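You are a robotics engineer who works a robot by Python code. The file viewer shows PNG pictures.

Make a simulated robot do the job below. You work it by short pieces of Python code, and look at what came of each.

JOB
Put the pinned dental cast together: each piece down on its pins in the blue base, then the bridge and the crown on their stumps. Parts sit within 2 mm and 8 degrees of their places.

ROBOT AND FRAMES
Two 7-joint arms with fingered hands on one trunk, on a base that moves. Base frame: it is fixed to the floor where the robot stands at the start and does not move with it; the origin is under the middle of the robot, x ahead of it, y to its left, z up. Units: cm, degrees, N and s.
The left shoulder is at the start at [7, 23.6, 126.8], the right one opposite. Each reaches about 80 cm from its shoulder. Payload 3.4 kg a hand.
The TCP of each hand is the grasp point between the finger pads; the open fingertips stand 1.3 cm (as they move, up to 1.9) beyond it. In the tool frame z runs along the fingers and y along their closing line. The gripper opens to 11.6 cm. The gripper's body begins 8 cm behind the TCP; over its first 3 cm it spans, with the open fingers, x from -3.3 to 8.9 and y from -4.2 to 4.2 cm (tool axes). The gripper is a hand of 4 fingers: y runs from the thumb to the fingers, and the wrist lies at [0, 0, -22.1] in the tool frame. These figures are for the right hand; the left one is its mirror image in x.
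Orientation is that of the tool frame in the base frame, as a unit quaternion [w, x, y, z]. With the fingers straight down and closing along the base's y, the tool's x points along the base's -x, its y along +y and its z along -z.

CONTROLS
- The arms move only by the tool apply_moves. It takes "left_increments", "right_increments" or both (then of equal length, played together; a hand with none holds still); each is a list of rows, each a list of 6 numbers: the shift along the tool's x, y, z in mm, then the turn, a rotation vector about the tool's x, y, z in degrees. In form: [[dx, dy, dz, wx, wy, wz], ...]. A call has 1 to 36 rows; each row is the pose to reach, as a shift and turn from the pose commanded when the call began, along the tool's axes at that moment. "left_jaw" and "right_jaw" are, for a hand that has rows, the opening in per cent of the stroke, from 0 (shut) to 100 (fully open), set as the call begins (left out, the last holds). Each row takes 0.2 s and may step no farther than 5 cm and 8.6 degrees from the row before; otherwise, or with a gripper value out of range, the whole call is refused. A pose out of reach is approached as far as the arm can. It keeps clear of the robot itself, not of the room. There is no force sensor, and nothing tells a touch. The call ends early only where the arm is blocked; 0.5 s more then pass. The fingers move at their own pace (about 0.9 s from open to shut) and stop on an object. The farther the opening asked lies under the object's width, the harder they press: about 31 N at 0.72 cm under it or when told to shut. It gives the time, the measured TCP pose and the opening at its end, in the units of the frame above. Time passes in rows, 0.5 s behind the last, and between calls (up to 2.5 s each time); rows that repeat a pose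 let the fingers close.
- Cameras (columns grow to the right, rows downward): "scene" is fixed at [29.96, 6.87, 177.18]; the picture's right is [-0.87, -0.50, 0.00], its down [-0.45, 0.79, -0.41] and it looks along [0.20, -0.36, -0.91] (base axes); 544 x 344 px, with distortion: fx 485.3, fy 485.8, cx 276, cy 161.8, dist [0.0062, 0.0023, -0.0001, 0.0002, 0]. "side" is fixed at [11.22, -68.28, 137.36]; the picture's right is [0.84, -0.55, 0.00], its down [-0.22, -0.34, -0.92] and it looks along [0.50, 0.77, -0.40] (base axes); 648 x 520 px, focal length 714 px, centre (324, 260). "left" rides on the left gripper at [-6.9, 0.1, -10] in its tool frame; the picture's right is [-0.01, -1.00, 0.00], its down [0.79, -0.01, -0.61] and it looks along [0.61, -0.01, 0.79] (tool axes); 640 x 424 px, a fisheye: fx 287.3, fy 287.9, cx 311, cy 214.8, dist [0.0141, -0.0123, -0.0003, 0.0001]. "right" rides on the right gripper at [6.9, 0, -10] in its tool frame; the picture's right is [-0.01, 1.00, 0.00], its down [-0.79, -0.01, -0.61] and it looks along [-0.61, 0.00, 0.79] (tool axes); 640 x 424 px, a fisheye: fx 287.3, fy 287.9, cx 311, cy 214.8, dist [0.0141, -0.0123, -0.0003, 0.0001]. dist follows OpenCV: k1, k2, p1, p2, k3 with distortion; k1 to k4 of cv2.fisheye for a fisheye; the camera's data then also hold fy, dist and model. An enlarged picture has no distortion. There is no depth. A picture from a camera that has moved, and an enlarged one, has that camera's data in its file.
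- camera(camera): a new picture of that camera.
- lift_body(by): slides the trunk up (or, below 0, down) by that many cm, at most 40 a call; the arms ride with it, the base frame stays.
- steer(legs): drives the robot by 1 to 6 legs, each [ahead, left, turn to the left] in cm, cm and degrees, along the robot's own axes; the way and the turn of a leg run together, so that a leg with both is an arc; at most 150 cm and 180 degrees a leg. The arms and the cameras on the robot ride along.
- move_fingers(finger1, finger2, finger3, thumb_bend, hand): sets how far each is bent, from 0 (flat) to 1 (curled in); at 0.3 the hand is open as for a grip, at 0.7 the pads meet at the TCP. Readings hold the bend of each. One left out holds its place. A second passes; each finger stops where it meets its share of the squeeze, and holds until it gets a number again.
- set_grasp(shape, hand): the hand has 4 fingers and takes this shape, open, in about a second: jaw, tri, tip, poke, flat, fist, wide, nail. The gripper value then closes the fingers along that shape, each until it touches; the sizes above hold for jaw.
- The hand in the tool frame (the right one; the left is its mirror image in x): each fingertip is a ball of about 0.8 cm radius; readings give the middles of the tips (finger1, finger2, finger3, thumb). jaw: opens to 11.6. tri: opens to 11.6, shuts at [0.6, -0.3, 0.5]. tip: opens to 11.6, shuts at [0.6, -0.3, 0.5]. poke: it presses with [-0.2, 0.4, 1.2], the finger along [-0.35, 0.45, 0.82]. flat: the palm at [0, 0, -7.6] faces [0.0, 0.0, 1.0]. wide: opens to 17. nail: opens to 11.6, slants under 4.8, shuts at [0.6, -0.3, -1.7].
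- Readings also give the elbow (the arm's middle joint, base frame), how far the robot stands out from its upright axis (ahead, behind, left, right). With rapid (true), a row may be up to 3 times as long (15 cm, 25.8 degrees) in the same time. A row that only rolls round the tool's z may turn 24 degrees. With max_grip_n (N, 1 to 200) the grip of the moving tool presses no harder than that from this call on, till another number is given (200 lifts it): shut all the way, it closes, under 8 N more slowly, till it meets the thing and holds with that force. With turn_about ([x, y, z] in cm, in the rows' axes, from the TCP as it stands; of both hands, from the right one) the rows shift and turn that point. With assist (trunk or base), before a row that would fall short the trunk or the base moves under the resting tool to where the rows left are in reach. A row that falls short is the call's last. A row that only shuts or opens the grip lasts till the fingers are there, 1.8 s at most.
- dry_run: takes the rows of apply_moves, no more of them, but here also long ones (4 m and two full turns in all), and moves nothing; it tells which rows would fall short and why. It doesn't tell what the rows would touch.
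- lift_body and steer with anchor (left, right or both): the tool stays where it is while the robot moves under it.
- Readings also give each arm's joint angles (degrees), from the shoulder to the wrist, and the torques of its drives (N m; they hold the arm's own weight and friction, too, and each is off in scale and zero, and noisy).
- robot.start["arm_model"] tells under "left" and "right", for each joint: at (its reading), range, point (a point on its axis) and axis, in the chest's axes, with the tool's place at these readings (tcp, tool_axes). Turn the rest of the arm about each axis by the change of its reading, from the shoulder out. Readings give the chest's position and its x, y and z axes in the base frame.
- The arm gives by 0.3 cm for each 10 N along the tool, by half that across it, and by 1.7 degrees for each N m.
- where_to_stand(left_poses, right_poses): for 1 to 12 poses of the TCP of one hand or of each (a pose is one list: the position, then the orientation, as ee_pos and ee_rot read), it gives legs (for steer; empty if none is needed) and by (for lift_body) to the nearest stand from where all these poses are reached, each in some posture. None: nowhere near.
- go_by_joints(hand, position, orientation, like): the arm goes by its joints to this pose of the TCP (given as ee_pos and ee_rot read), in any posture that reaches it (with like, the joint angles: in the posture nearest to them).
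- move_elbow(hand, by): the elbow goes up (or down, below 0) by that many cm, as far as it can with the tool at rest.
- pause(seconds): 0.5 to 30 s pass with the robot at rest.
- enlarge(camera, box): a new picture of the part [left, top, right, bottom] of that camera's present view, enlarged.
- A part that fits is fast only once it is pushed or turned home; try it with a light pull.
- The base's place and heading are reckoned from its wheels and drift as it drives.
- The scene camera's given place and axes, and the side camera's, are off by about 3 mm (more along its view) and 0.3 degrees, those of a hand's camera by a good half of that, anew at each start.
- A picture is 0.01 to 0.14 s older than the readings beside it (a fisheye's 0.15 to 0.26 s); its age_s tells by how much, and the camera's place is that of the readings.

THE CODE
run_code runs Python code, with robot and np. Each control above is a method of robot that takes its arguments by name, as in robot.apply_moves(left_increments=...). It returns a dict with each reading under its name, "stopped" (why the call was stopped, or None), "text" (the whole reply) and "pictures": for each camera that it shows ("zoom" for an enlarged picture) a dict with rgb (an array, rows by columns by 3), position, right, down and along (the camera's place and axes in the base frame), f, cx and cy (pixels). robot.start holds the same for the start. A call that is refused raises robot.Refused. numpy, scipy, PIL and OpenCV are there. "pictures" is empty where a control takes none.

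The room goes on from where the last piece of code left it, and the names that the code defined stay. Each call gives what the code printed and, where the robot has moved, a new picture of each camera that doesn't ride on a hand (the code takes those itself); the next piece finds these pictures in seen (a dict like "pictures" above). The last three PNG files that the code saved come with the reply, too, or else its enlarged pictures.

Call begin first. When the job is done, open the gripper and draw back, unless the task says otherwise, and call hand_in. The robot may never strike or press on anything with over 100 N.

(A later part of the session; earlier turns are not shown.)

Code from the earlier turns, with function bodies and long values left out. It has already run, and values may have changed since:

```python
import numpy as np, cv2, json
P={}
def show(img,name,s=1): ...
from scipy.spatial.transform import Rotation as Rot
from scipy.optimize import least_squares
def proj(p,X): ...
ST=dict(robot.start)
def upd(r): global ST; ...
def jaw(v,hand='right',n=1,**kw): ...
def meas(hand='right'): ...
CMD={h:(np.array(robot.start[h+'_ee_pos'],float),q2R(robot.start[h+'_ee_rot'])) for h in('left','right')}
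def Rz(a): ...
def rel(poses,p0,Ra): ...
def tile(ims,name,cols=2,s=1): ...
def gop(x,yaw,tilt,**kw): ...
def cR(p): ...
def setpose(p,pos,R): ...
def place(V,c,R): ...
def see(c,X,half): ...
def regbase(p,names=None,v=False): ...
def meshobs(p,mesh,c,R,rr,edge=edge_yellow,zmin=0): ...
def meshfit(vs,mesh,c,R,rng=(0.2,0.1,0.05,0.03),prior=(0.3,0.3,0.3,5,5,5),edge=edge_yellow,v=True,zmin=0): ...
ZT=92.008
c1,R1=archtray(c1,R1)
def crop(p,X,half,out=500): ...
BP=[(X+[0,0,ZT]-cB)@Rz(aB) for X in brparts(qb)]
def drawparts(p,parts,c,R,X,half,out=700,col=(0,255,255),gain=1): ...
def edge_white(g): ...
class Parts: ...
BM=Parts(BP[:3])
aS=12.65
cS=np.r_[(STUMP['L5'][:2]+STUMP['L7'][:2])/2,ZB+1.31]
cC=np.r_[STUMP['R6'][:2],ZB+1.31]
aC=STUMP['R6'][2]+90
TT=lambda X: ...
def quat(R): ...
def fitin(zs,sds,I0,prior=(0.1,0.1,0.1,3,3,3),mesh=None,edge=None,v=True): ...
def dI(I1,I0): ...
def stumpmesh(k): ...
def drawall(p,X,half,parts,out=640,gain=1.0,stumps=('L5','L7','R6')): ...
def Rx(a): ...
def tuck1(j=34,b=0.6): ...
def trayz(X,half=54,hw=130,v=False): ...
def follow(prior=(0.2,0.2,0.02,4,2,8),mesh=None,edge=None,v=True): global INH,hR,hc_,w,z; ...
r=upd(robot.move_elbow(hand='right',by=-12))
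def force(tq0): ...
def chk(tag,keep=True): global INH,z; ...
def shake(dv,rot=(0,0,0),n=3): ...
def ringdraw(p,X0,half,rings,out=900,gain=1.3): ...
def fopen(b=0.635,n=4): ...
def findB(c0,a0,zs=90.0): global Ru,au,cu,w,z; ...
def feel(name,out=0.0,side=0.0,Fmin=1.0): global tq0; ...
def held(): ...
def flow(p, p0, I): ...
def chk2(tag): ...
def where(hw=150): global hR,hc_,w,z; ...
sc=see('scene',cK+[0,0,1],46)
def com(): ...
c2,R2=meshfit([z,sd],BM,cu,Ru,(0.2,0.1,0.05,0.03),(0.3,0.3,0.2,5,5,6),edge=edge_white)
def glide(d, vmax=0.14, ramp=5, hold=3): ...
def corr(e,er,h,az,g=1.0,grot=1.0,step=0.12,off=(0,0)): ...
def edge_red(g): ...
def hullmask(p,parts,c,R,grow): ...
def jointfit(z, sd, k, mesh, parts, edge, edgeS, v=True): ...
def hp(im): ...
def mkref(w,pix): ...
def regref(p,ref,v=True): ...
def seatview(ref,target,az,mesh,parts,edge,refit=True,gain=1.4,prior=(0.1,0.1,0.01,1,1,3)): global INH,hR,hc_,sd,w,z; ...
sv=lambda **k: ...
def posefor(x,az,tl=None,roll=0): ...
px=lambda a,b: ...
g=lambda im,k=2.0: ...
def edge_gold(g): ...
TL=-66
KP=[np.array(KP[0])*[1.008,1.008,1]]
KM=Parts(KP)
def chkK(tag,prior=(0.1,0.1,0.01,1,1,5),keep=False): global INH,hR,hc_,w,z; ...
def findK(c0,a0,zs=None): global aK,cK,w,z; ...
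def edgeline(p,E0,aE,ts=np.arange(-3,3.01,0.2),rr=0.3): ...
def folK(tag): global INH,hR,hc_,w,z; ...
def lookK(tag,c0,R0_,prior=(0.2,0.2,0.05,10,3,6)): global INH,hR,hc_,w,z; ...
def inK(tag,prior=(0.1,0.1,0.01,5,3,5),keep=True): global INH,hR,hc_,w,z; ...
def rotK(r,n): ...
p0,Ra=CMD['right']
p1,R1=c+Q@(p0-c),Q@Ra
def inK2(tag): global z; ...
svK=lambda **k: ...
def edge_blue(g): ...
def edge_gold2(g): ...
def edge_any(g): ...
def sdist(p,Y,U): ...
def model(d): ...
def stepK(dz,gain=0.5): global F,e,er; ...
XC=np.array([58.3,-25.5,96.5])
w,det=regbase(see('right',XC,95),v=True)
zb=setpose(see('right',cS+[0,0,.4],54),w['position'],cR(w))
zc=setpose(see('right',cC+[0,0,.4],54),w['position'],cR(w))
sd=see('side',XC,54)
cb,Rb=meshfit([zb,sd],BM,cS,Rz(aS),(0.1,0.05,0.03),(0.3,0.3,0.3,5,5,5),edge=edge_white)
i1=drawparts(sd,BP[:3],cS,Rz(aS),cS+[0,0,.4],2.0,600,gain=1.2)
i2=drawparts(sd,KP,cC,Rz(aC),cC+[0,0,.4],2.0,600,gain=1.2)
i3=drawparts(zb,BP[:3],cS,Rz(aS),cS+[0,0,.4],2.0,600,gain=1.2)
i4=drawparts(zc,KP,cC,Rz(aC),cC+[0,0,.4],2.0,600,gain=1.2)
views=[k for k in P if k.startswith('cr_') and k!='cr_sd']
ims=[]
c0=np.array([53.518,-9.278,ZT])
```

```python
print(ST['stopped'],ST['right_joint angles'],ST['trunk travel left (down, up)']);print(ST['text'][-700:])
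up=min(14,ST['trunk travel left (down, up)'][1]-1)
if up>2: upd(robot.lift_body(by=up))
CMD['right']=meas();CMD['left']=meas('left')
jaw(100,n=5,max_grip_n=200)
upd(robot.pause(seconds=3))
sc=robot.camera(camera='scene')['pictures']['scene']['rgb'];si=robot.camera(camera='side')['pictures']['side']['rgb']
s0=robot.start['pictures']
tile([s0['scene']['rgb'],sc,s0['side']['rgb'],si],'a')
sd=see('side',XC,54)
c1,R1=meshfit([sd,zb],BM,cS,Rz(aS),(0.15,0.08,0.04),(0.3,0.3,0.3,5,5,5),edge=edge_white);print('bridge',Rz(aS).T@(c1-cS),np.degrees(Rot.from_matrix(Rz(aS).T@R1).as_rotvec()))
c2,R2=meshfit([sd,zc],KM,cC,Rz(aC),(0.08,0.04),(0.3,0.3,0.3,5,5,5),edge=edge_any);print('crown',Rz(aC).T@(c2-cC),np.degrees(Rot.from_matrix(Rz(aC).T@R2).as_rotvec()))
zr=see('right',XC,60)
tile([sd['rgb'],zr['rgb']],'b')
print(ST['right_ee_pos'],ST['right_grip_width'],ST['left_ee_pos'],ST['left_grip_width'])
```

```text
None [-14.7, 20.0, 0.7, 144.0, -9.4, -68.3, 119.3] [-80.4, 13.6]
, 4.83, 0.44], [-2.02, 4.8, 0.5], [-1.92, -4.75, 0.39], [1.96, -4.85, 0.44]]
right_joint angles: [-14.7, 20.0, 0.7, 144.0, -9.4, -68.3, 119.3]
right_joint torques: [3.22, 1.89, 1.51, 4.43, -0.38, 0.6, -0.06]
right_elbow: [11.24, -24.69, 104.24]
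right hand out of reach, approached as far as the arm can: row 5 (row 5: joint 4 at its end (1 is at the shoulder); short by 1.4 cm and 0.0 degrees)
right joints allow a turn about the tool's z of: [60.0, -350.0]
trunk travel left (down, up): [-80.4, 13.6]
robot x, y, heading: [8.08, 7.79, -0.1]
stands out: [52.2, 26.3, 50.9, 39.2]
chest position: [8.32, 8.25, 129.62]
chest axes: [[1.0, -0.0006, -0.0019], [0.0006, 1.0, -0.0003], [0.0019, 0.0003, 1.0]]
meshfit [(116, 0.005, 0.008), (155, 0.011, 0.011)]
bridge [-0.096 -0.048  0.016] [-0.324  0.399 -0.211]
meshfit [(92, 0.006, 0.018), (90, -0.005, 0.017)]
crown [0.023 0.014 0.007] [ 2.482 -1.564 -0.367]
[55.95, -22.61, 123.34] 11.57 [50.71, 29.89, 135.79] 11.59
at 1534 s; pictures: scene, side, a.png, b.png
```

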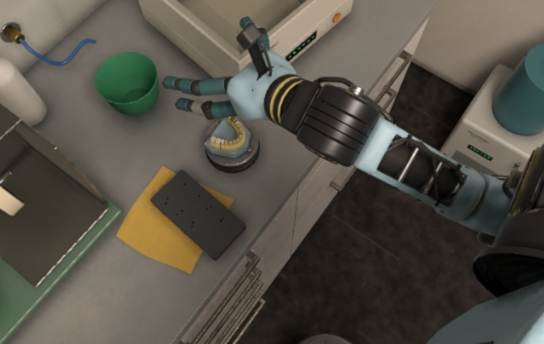

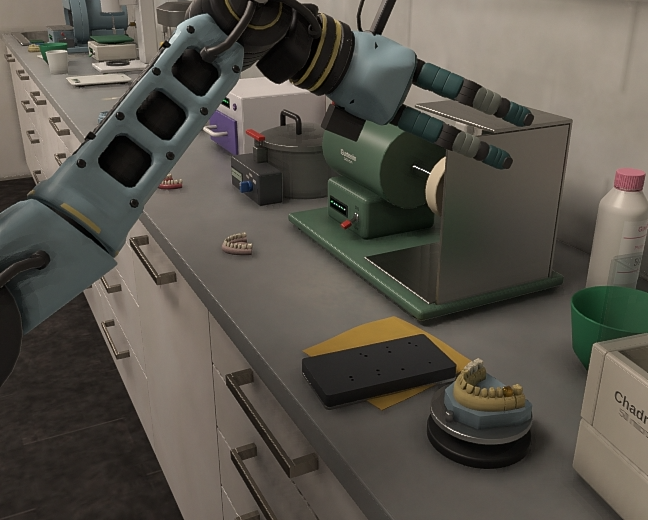

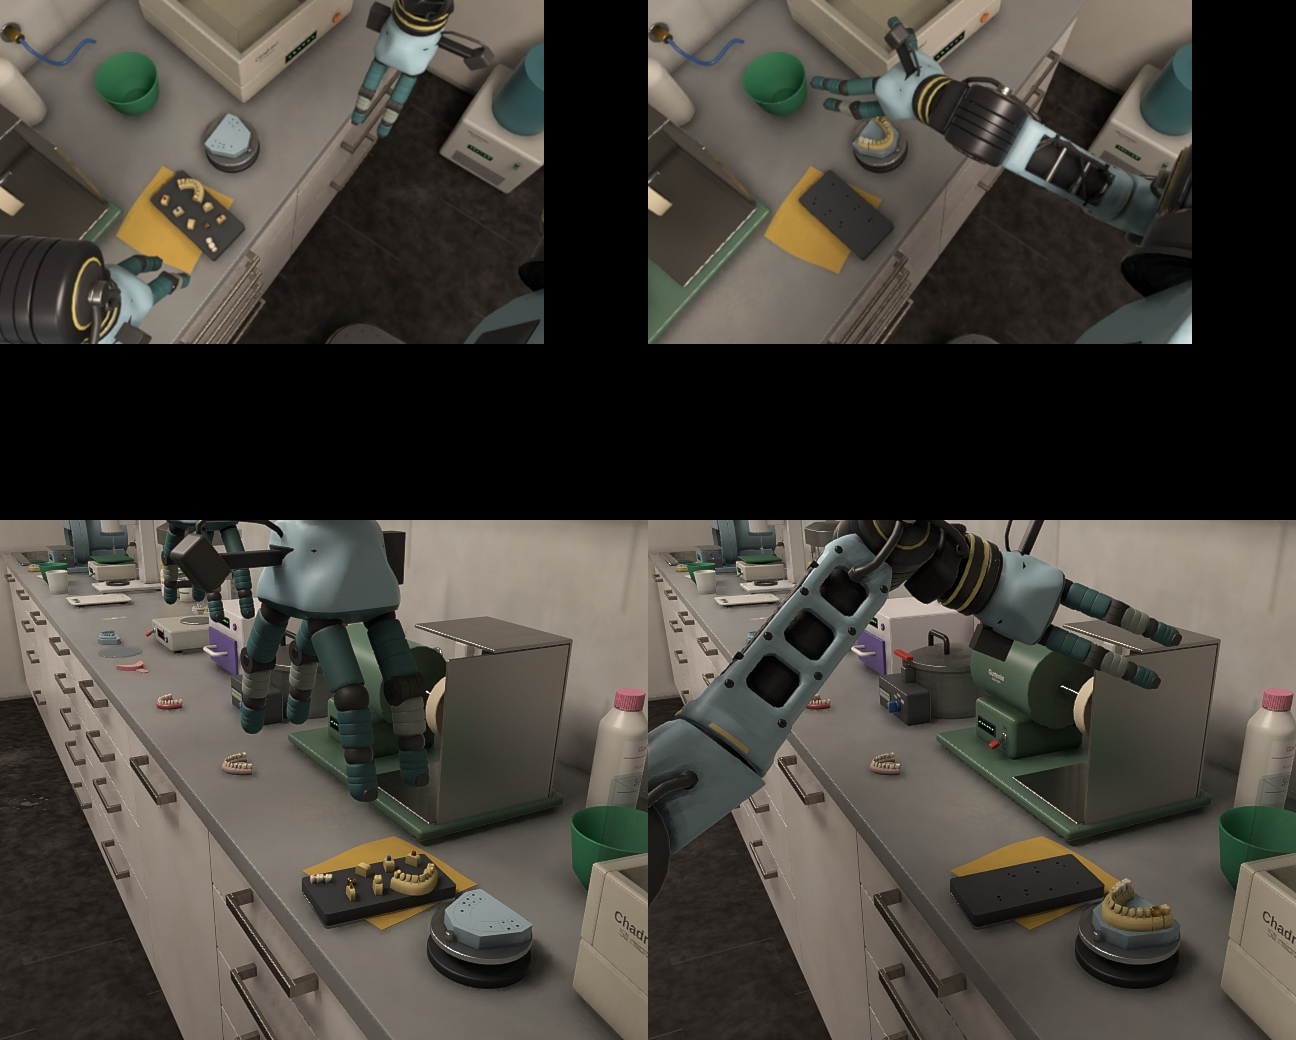

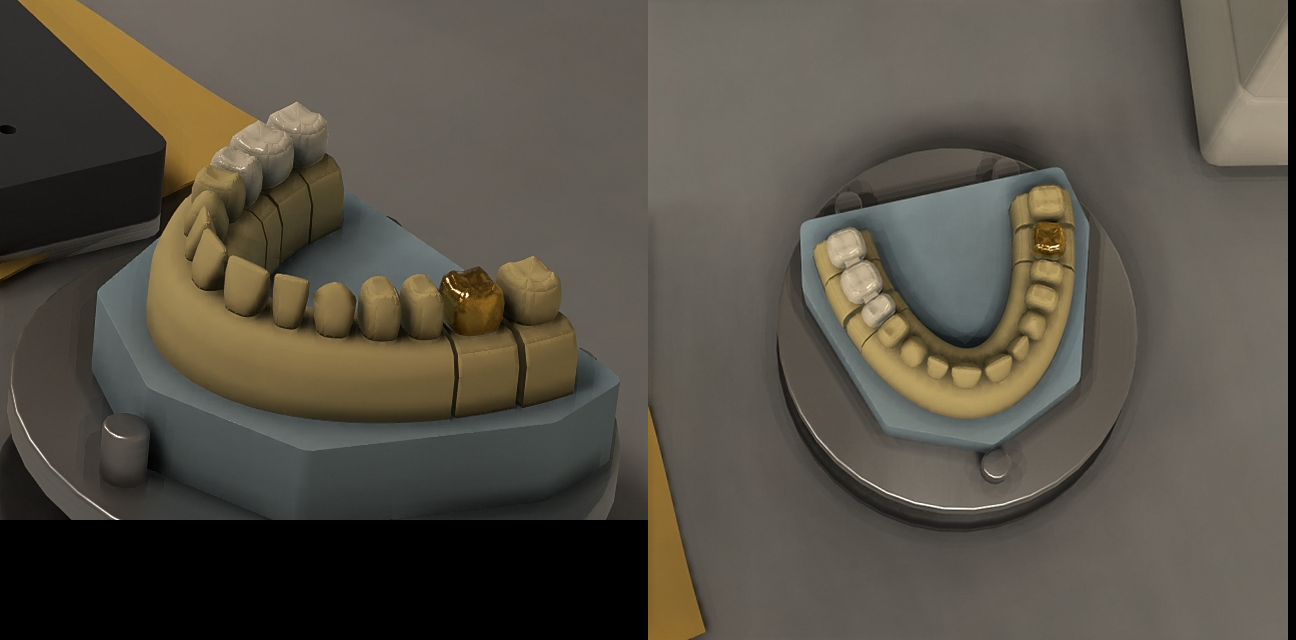

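Request:
hand_in()

```text
Handed in.
```

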